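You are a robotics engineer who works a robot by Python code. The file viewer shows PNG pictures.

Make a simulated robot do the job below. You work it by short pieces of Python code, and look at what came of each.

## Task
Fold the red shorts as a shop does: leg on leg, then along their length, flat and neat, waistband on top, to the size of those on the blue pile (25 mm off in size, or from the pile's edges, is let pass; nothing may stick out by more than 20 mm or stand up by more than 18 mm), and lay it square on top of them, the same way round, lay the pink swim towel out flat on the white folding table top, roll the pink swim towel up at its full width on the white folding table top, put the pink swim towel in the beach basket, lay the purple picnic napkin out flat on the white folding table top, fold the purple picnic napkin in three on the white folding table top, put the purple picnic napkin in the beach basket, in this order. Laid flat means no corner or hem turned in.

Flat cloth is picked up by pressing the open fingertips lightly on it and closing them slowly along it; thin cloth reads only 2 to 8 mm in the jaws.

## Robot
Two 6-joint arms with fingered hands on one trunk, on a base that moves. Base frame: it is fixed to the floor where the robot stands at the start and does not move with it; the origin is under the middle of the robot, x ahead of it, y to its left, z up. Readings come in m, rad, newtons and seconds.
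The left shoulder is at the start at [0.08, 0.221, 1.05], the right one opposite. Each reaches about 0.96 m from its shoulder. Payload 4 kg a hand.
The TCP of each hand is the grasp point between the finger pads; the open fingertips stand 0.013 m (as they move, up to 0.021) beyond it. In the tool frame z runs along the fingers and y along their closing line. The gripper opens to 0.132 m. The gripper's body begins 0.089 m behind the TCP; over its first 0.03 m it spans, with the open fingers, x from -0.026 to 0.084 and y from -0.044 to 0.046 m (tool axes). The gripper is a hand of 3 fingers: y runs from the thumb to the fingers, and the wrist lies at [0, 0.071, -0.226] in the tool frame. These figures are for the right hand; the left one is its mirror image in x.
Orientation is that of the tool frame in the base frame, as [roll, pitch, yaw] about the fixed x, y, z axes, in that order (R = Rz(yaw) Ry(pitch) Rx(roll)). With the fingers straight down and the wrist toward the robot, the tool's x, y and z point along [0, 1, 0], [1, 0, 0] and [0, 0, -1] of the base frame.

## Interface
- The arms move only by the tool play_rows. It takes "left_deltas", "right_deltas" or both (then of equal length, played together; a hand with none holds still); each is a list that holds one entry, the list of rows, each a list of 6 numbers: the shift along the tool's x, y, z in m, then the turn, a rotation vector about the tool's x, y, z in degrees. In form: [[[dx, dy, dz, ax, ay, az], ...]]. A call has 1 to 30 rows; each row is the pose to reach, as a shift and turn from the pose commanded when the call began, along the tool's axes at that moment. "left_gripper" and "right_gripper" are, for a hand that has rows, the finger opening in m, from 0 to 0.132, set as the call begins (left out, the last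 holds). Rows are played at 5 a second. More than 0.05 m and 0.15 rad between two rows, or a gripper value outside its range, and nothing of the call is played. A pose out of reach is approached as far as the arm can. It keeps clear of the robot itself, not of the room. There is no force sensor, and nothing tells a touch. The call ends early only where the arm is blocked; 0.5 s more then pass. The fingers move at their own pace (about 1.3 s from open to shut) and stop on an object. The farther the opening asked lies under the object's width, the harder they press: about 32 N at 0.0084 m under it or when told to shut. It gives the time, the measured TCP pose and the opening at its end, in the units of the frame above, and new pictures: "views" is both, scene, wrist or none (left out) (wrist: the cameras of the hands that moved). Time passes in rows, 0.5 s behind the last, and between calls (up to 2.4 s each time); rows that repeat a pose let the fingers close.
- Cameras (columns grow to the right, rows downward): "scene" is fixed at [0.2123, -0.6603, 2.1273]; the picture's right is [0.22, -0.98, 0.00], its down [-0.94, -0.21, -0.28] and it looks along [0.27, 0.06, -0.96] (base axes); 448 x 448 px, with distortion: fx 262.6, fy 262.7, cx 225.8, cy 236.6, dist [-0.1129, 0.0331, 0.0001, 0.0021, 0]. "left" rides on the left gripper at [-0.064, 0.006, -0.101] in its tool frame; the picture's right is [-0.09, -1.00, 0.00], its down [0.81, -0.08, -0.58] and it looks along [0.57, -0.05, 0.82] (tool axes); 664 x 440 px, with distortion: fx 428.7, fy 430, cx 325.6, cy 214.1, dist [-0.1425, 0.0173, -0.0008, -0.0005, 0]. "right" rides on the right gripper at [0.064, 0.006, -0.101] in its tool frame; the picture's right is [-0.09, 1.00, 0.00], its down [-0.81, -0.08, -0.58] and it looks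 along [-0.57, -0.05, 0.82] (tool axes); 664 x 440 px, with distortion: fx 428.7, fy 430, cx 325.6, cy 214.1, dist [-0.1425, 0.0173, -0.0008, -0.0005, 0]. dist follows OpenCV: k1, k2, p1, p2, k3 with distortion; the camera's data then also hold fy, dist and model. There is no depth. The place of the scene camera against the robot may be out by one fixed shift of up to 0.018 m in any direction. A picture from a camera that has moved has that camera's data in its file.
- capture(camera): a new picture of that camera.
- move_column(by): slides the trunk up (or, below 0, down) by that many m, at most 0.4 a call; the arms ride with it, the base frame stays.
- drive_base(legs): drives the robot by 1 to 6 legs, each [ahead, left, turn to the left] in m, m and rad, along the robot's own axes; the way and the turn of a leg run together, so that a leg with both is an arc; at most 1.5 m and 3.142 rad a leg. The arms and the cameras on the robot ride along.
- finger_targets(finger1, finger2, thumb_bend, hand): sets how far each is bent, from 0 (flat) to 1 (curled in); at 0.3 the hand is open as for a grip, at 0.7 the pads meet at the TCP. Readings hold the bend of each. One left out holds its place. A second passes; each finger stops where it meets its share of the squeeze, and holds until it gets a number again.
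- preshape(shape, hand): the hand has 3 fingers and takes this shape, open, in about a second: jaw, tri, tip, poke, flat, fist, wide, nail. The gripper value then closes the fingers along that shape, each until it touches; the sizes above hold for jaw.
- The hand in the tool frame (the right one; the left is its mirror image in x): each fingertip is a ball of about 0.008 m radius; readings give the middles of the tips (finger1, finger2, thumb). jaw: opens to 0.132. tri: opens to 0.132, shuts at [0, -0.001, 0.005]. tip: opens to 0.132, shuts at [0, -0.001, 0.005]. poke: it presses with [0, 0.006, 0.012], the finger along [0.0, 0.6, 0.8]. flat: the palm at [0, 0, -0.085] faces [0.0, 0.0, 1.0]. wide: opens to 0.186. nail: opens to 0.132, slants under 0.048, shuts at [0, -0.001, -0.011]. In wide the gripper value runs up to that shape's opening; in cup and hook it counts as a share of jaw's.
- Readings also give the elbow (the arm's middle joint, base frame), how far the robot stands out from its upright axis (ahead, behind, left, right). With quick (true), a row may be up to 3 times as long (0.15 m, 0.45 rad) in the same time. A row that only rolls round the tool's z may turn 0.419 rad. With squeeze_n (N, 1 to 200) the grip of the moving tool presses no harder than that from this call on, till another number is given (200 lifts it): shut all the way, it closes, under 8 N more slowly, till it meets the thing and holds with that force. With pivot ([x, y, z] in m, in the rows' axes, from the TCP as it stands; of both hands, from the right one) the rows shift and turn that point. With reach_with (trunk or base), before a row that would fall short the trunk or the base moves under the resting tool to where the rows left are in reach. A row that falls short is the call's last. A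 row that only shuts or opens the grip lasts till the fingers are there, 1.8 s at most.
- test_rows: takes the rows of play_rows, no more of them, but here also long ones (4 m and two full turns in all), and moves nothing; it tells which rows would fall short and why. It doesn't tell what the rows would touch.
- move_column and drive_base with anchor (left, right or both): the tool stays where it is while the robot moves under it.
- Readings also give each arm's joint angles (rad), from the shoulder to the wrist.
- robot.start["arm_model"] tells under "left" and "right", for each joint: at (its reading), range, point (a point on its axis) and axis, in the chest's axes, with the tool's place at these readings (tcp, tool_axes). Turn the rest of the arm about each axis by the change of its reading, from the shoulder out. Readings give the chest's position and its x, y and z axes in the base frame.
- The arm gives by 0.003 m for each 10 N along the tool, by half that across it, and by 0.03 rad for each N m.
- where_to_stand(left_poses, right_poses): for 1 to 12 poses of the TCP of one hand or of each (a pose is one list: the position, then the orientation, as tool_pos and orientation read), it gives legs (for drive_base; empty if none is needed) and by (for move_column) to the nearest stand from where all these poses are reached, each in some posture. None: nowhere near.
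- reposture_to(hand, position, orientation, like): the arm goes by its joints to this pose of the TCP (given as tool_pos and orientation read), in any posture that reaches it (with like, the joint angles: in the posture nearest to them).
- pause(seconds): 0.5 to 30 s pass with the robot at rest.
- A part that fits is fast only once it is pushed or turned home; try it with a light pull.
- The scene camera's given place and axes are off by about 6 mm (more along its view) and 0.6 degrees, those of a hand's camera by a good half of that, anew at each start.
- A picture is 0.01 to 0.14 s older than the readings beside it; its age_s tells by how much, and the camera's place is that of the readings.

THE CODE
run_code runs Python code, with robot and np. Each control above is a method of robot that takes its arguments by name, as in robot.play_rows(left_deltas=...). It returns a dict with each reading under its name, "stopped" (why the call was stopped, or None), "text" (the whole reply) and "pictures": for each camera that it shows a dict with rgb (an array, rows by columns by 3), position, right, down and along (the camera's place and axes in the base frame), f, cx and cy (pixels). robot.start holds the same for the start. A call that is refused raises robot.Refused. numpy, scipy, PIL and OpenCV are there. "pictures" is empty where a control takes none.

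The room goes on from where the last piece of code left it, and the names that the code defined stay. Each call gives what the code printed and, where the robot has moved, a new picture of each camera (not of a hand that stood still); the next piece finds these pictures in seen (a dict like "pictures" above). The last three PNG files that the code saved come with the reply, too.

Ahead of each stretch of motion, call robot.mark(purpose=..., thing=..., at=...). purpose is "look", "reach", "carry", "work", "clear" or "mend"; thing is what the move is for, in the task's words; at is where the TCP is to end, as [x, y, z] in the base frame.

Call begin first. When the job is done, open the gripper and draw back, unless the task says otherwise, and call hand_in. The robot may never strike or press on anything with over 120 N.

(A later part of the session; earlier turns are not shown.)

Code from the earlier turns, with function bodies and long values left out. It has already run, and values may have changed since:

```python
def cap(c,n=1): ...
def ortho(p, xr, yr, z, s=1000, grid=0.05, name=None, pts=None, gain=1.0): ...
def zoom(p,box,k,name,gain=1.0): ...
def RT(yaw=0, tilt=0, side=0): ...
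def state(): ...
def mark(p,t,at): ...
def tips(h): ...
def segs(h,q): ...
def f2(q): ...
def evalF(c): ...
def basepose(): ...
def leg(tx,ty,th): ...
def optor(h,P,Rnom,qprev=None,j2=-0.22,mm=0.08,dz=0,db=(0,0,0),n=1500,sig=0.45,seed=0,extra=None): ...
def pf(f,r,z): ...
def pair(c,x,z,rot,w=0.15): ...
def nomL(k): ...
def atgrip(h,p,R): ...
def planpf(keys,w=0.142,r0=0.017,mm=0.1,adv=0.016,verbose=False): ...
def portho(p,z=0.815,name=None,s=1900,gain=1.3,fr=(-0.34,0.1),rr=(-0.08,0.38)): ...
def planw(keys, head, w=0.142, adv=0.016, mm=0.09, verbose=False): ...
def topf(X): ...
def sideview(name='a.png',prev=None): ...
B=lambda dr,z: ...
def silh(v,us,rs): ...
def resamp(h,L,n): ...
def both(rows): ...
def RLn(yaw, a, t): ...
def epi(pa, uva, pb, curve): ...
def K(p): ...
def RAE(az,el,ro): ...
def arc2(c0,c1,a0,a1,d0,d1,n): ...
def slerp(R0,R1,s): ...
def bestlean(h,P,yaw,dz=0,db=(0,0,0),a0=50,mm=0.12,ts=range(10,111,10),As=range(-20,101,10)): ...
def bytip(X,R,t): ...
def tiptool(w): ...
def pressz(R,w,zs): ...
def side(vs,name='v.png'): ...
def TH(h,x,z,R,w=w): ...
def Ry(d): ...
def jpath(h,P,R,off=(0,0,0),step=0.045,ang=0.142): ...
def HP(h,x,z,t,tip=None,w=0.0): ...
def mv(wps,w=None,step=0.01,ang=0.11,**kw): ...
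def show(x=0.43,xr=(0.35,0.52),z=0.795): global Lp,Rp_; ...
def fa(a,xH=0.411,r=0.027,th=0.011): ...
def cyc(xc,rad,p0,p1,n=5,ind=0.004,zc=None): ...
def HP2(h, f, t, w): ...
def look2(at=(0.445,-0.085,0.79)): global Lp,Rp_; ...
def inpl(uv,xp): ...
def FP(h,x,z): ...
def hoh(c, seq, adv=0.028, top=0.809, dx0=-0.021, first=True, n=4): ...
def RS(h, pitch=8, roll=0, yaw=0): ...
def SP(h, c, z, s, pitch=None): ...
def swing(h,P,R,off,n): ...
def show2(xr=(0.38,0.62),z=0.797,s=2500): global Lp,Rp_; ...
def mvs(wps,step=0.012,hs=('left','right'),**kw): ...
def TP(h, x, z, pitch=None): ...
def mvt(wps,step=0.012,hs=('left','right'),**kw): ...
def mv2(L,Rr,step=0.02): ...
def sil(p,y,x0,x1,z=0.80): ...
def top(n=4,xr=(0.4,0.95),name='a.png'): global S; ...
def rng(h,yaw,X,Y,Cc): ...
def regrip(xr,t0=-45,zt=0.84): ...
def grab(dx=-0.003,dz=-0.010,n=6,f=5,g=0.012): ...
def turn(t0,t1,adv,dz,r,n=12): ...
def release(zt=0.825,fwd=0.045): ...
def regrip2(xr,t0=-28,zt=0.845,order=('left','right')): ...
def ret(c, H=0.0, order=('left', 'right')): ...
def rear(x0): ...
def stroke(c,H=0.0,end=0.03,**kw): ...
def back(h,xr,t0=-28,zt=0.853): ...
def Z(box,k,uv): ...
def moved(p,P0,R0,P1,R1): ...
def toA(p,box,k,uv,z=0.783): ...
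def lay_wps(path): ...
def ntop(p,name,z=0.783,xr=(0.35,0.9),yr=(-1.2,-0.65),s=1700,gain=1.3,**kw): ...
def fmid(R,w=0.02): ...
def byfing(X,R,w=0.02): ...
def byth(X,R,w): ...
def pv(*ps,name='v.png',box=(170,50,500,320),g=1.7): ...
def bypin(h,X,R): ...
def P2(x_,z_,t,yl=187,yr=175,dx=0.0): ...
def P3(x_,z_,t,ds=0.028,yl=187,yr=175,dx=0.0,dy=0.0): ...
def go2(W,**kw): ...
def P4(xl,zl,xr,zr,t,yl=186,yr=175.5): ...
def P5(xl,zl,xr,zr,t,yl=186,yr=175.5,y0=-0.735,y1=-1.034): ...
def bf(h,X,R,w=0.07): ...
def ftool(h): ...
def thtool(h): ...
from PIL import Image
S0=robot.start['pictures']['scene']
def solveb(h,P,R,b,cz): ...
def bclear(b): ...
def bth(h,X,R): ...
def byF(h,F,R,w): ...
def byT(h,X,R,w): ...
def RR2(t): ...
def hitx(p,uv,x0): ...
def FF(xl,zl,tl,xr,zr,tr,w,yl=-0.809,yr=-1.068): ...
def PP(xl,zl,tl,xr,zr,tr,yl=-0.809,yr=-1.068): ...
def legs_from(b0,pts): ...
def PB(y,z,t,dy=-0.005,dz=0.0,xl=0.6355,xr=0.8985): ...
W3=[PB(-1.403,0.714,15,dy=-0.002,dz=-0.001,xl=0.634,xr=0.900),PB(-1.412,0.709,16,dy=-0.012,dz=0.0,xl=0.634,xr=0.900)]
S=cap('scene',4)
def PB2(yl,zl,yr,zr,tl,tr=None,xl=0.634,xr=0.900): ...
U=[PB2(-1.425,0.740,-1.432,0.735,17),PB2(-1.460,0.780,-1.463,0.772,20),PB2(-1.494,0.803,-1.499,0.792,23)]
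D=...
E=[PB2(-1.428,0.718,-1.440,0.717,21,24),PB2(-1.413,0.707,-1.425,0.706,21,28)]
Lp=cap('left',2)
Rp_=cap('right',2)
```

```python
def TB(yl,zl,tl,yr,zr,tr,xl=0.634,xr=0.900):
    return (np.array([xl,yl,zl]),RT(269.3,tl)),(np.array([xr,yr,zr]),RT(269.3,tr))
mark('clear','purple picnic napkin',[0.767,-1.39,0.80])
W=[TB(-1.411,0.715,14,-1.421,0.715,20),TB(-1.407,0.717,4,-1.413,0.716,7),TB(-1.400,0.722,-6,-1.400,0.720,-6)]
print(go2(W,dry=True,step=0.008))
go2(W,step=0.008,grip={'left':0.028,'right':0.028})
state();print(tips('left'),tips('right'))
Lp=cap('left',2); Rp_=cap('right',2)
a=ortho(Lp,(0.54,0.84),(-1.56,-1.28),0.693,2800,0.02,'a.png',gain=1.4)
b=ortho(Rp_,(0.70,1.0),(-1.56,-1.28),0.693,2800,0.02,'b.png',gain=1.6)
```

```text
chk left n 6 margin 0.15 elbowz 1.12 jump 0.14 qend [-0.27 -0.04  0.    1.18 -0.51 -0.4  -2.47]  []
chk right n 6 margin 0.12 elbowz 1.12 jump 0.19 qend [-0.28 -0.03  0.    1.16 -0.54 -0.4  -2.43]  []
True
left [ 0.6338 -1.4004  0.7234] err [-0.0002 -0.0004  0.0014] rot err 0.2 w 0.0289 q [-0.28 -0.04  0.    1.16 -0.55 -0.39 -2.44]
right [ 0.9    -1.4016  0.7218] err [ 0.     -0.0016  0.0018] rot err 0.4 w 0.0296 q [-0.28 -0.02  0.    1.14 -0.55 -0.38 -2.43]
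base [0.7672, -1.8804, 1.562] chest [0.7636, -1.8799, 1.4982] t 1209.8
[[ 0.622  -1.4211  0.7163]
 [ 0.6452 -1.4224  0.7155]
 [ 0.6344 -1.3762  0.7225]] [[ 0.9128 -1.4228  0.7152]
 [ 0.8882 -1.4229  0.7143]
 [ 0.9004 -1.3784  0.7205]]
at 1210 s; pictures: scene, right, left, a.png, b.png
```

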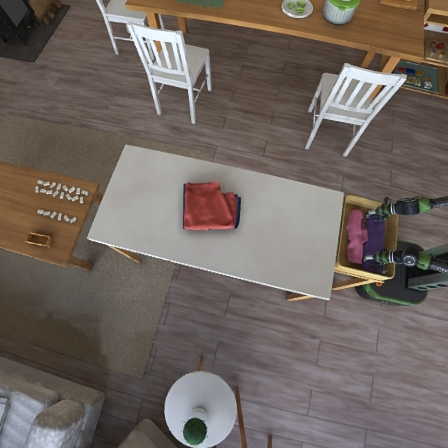

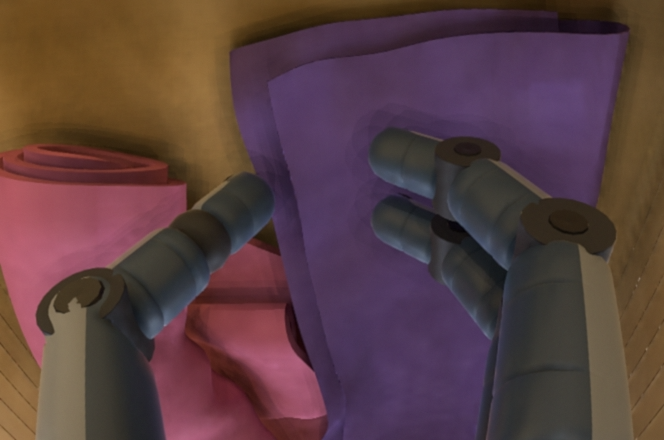

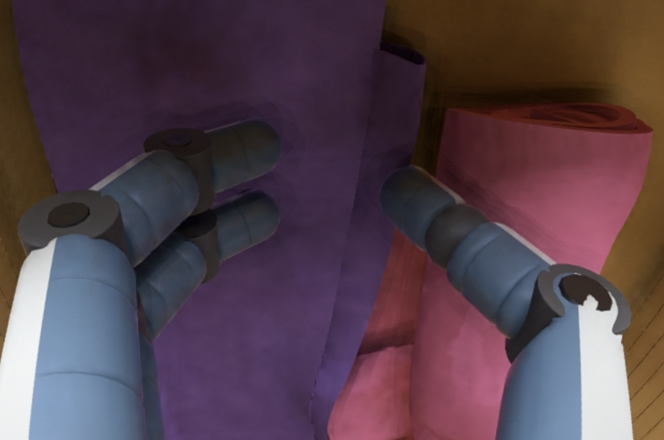

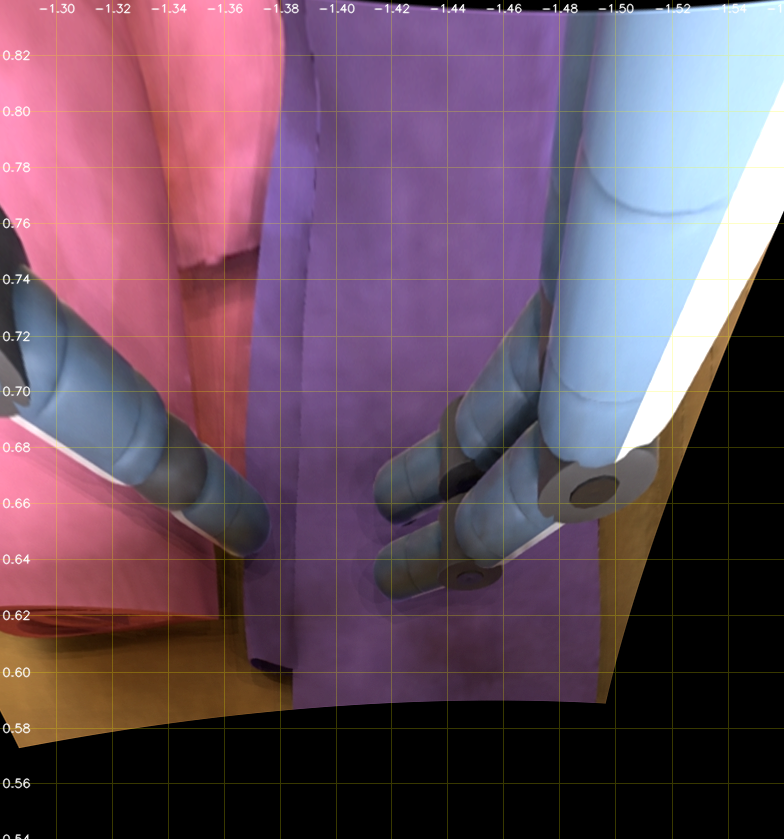

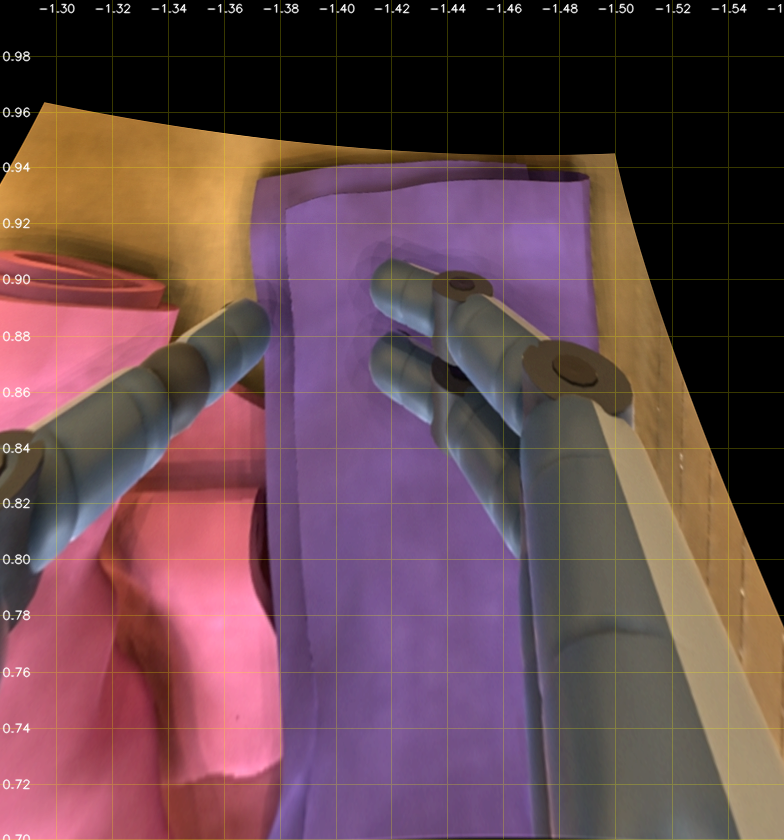

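```python
mark('clear','purple picnic napkin',[0.767,-1.53,0.99])
W=[TB(-1.402,0.76,-4,-1.402,0.76,-4),TB(-1.42,0.83,0,-1.42,0.83,0)]
W2=[TB(-1.47,0.93,3,-1.47,0.93,3,xl=0.625,xr=0.905),TB(-1.53,0.99,6,-1.53,0.99,6,xl=0.62,xr=0.91)]
print(go2(W+W2,dry=True,step=0.035))
go2(W,step=[0.02,0.035])
go2(W2,step=0.04,grip={'left':0.10,'right':0.10})
state()
Lp=cap('left',2); Rp_=cap('right',2)
S=cap('scene',4)
zoom(S,(325,170,448,310),7,'a.png',1.3)
zoom(S,(165,165,260,245),10,'b.png',1.2)
Image.fromarray(S['rgb']).resize((1120,1120),Image.BICUBIC).save('c.png')
```

```text
chk left n 12 margin 0.15 elbowz 1.12 jump 0.13 qend [-0.32 -0.35  0.    2.31 -0.18 -1.39 -2.84]  []
chk right n 12 margin 0.17 elbowz 1.12 jump 0.12 qend [-0.33 -0.34  0.    2.3  -0.19 -1.39 -2.83]  []
True
left [ 0.6203 -1.5306  0.9885] err [ 0.0003 -0.0006 -0.0015] rot err 0.3 w 0.1008 q [-0.32 -0.36  0.    2.3  -0.18 -1.37 -2.84]
right [ 0.911  -1.5302  0.9912] err [ 0.001  -0.0002  0.0012] rot err 0.1 w 0.0999 q [-0.33 -0.35  0.    2.3  -0.19 -1.38 -2.83]
base [0.7672, -1.8804, 1.562] chest [0.7646, -1.8809, 1.4986] t 1213.7
at 1214 s; pictures: scene, right, left, a.png, b.png, c.png
```

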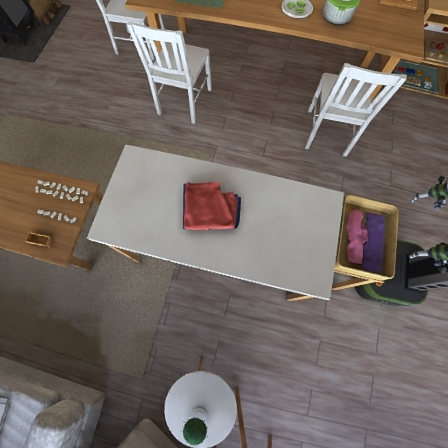

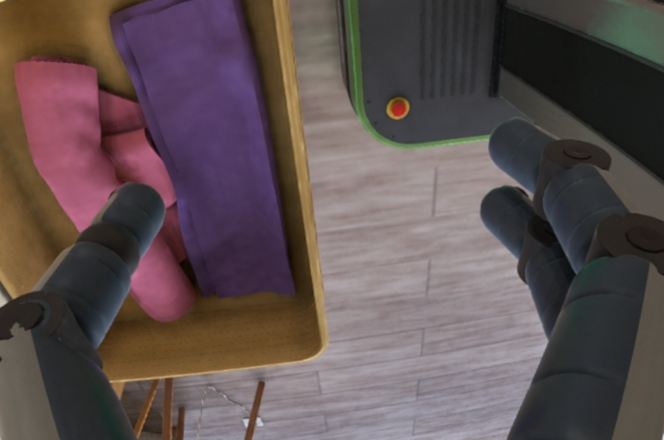

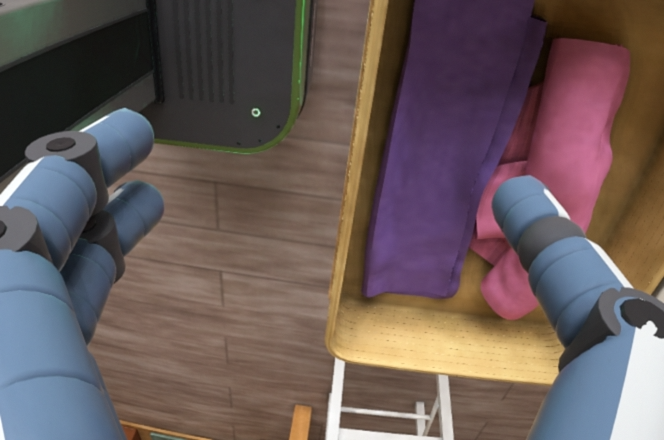

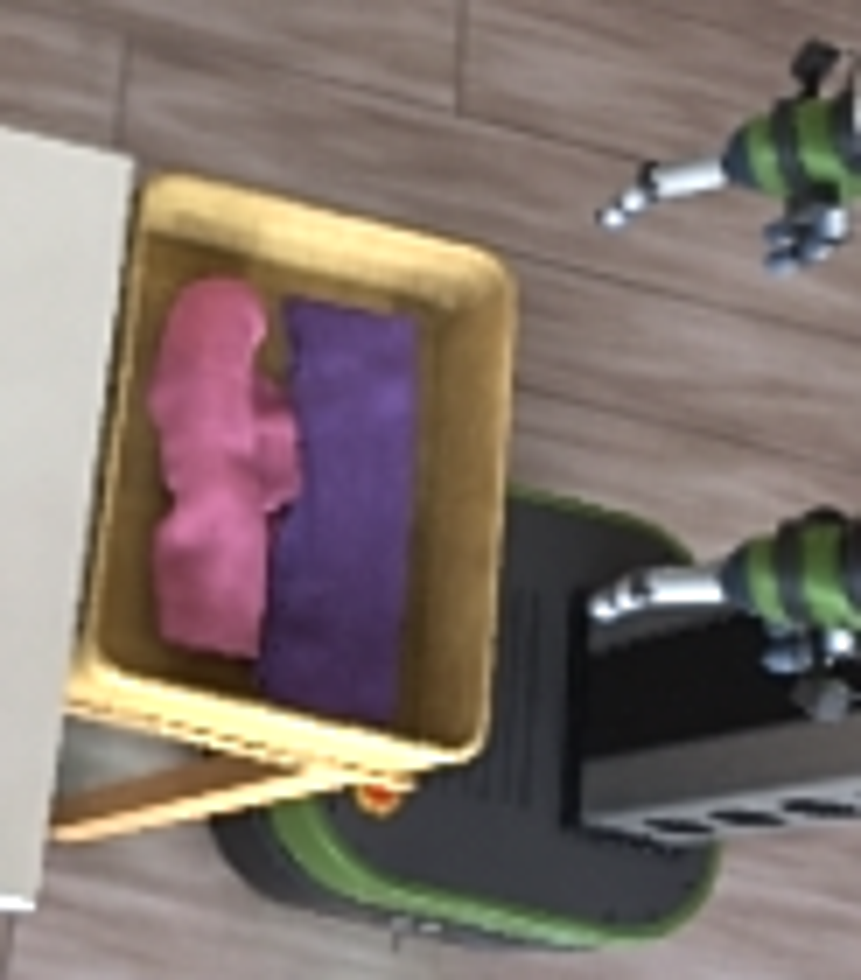

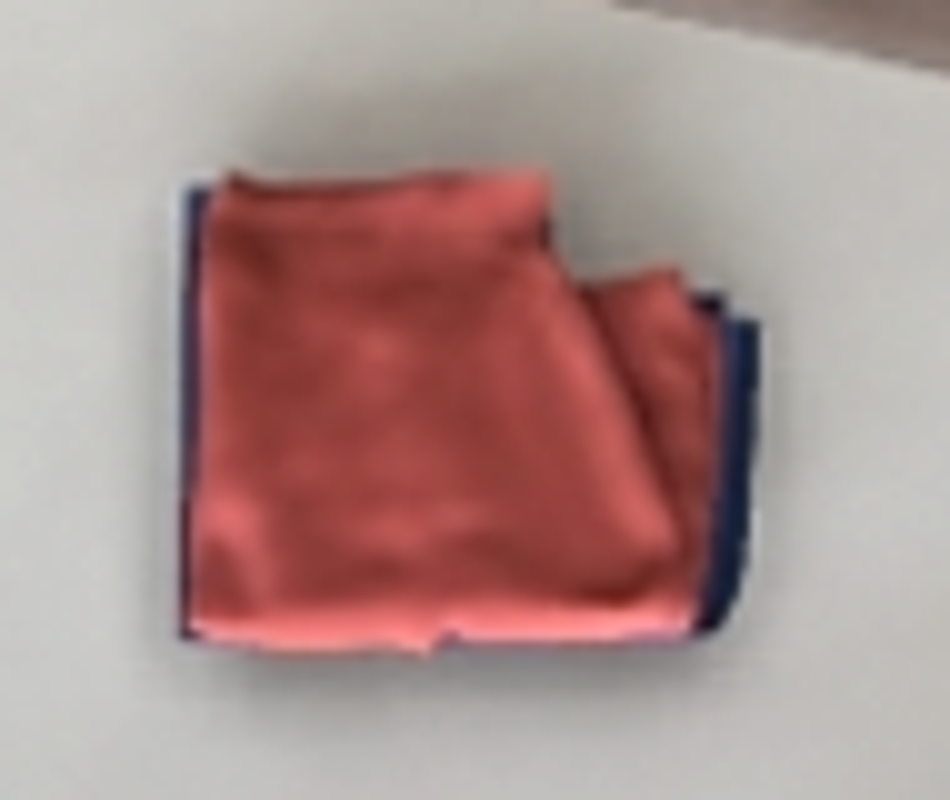

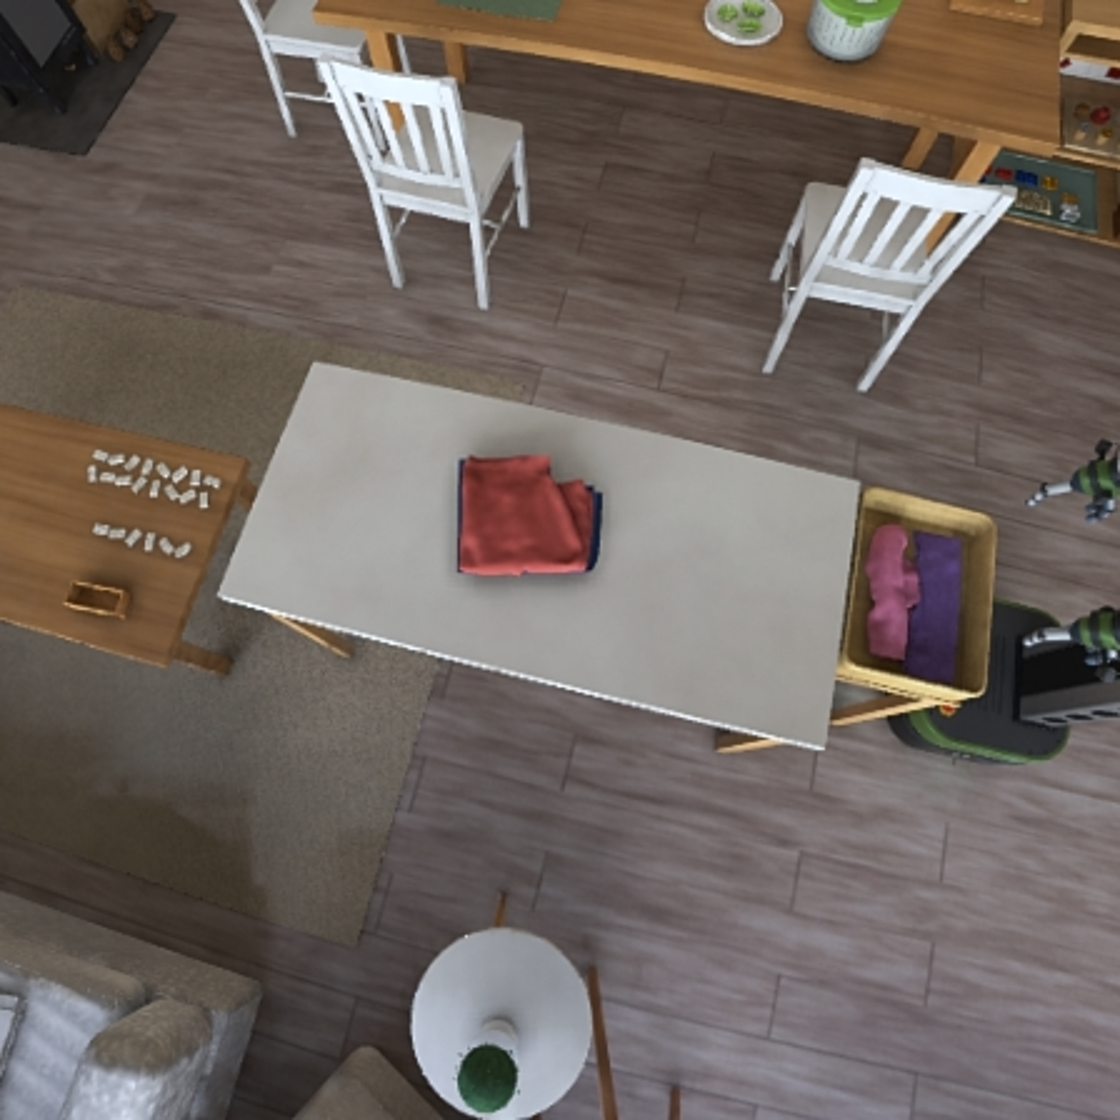

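```python
I0=S0['rgb'].astype(float);I1=S['rgb'].astype(float)
g_=np.median(I1.reshape(-1,3),0)/np.median(I0.reshape(-1,3),0)
d_=np.abs(I1-I0*g_).max(2)
Image.fromarray(np.hstack([S0['rgb'],S['rgb'],np.repeat(np.clip(d_*3,0,255).astype(np.uint8)[...,None],3,2)])).resize((2016,672),Image.BICUBIC).save('a.png')
b=ortho(Rp_,(0.52,1.0),(-1.56,-1.18),0.695,1900,0.02,'b.png',gain=1.4)
c=ortho(Lp,(0.52,1.0),(-1.56,-1.18),0.695,1900,0.02,'c.png',gain=1.3)
```

```text
at 1214 s; pictures: b.png, c.png
```

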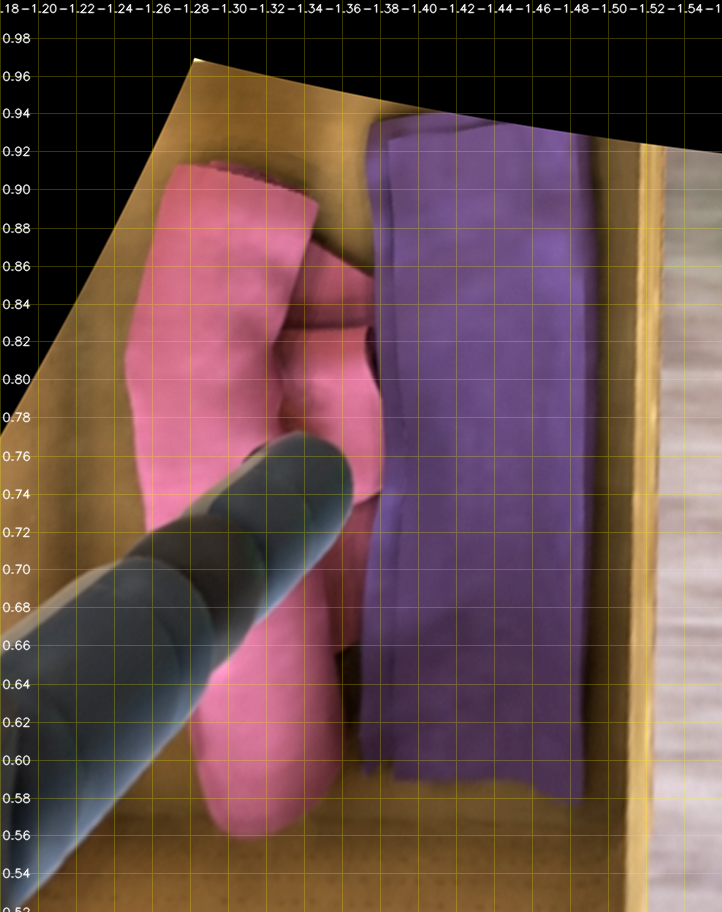

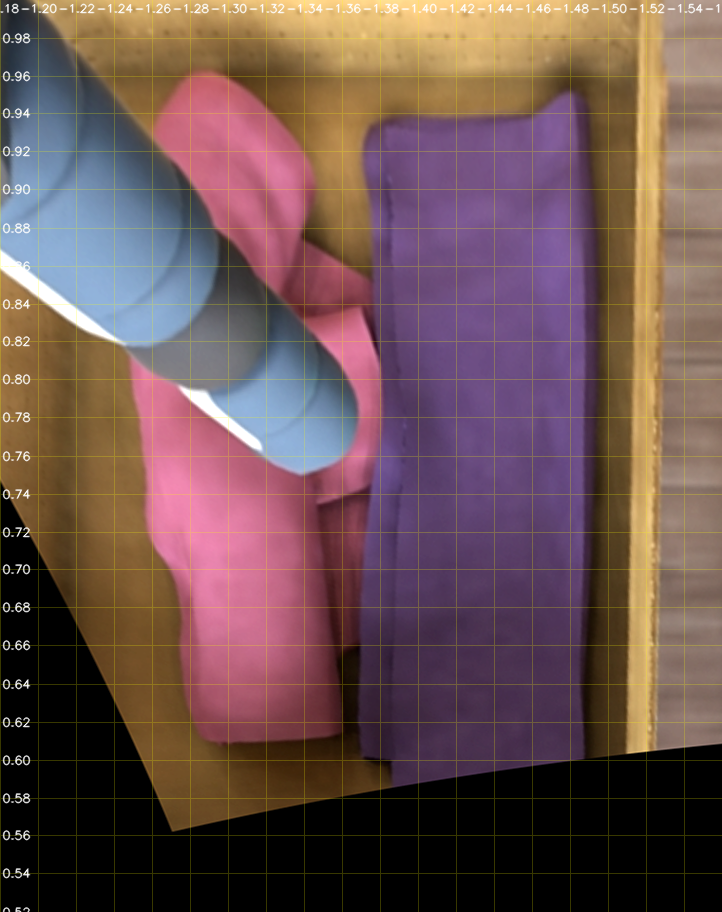

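```python
Image.fromarray(np.hstack([S0['rgb'],S['rgb'].astype(np.uint8),np.repeat(np.clip(d_*3,0,255).astype(np.uint8)[...,None],3,2)])).save('diff.png')
print(S0['rgb'].shape,S['rgb'].dtype)
```

```text
(448, 448, 3) uint8
at 1214 s; pictures: diff.png
```

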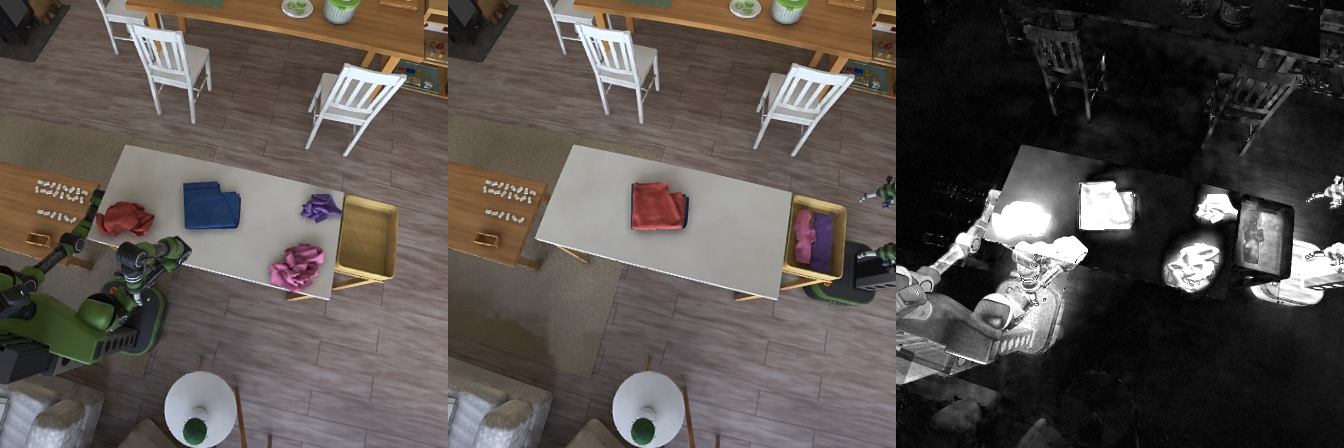

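Request:
hand_in()

```text
Handed in.
```

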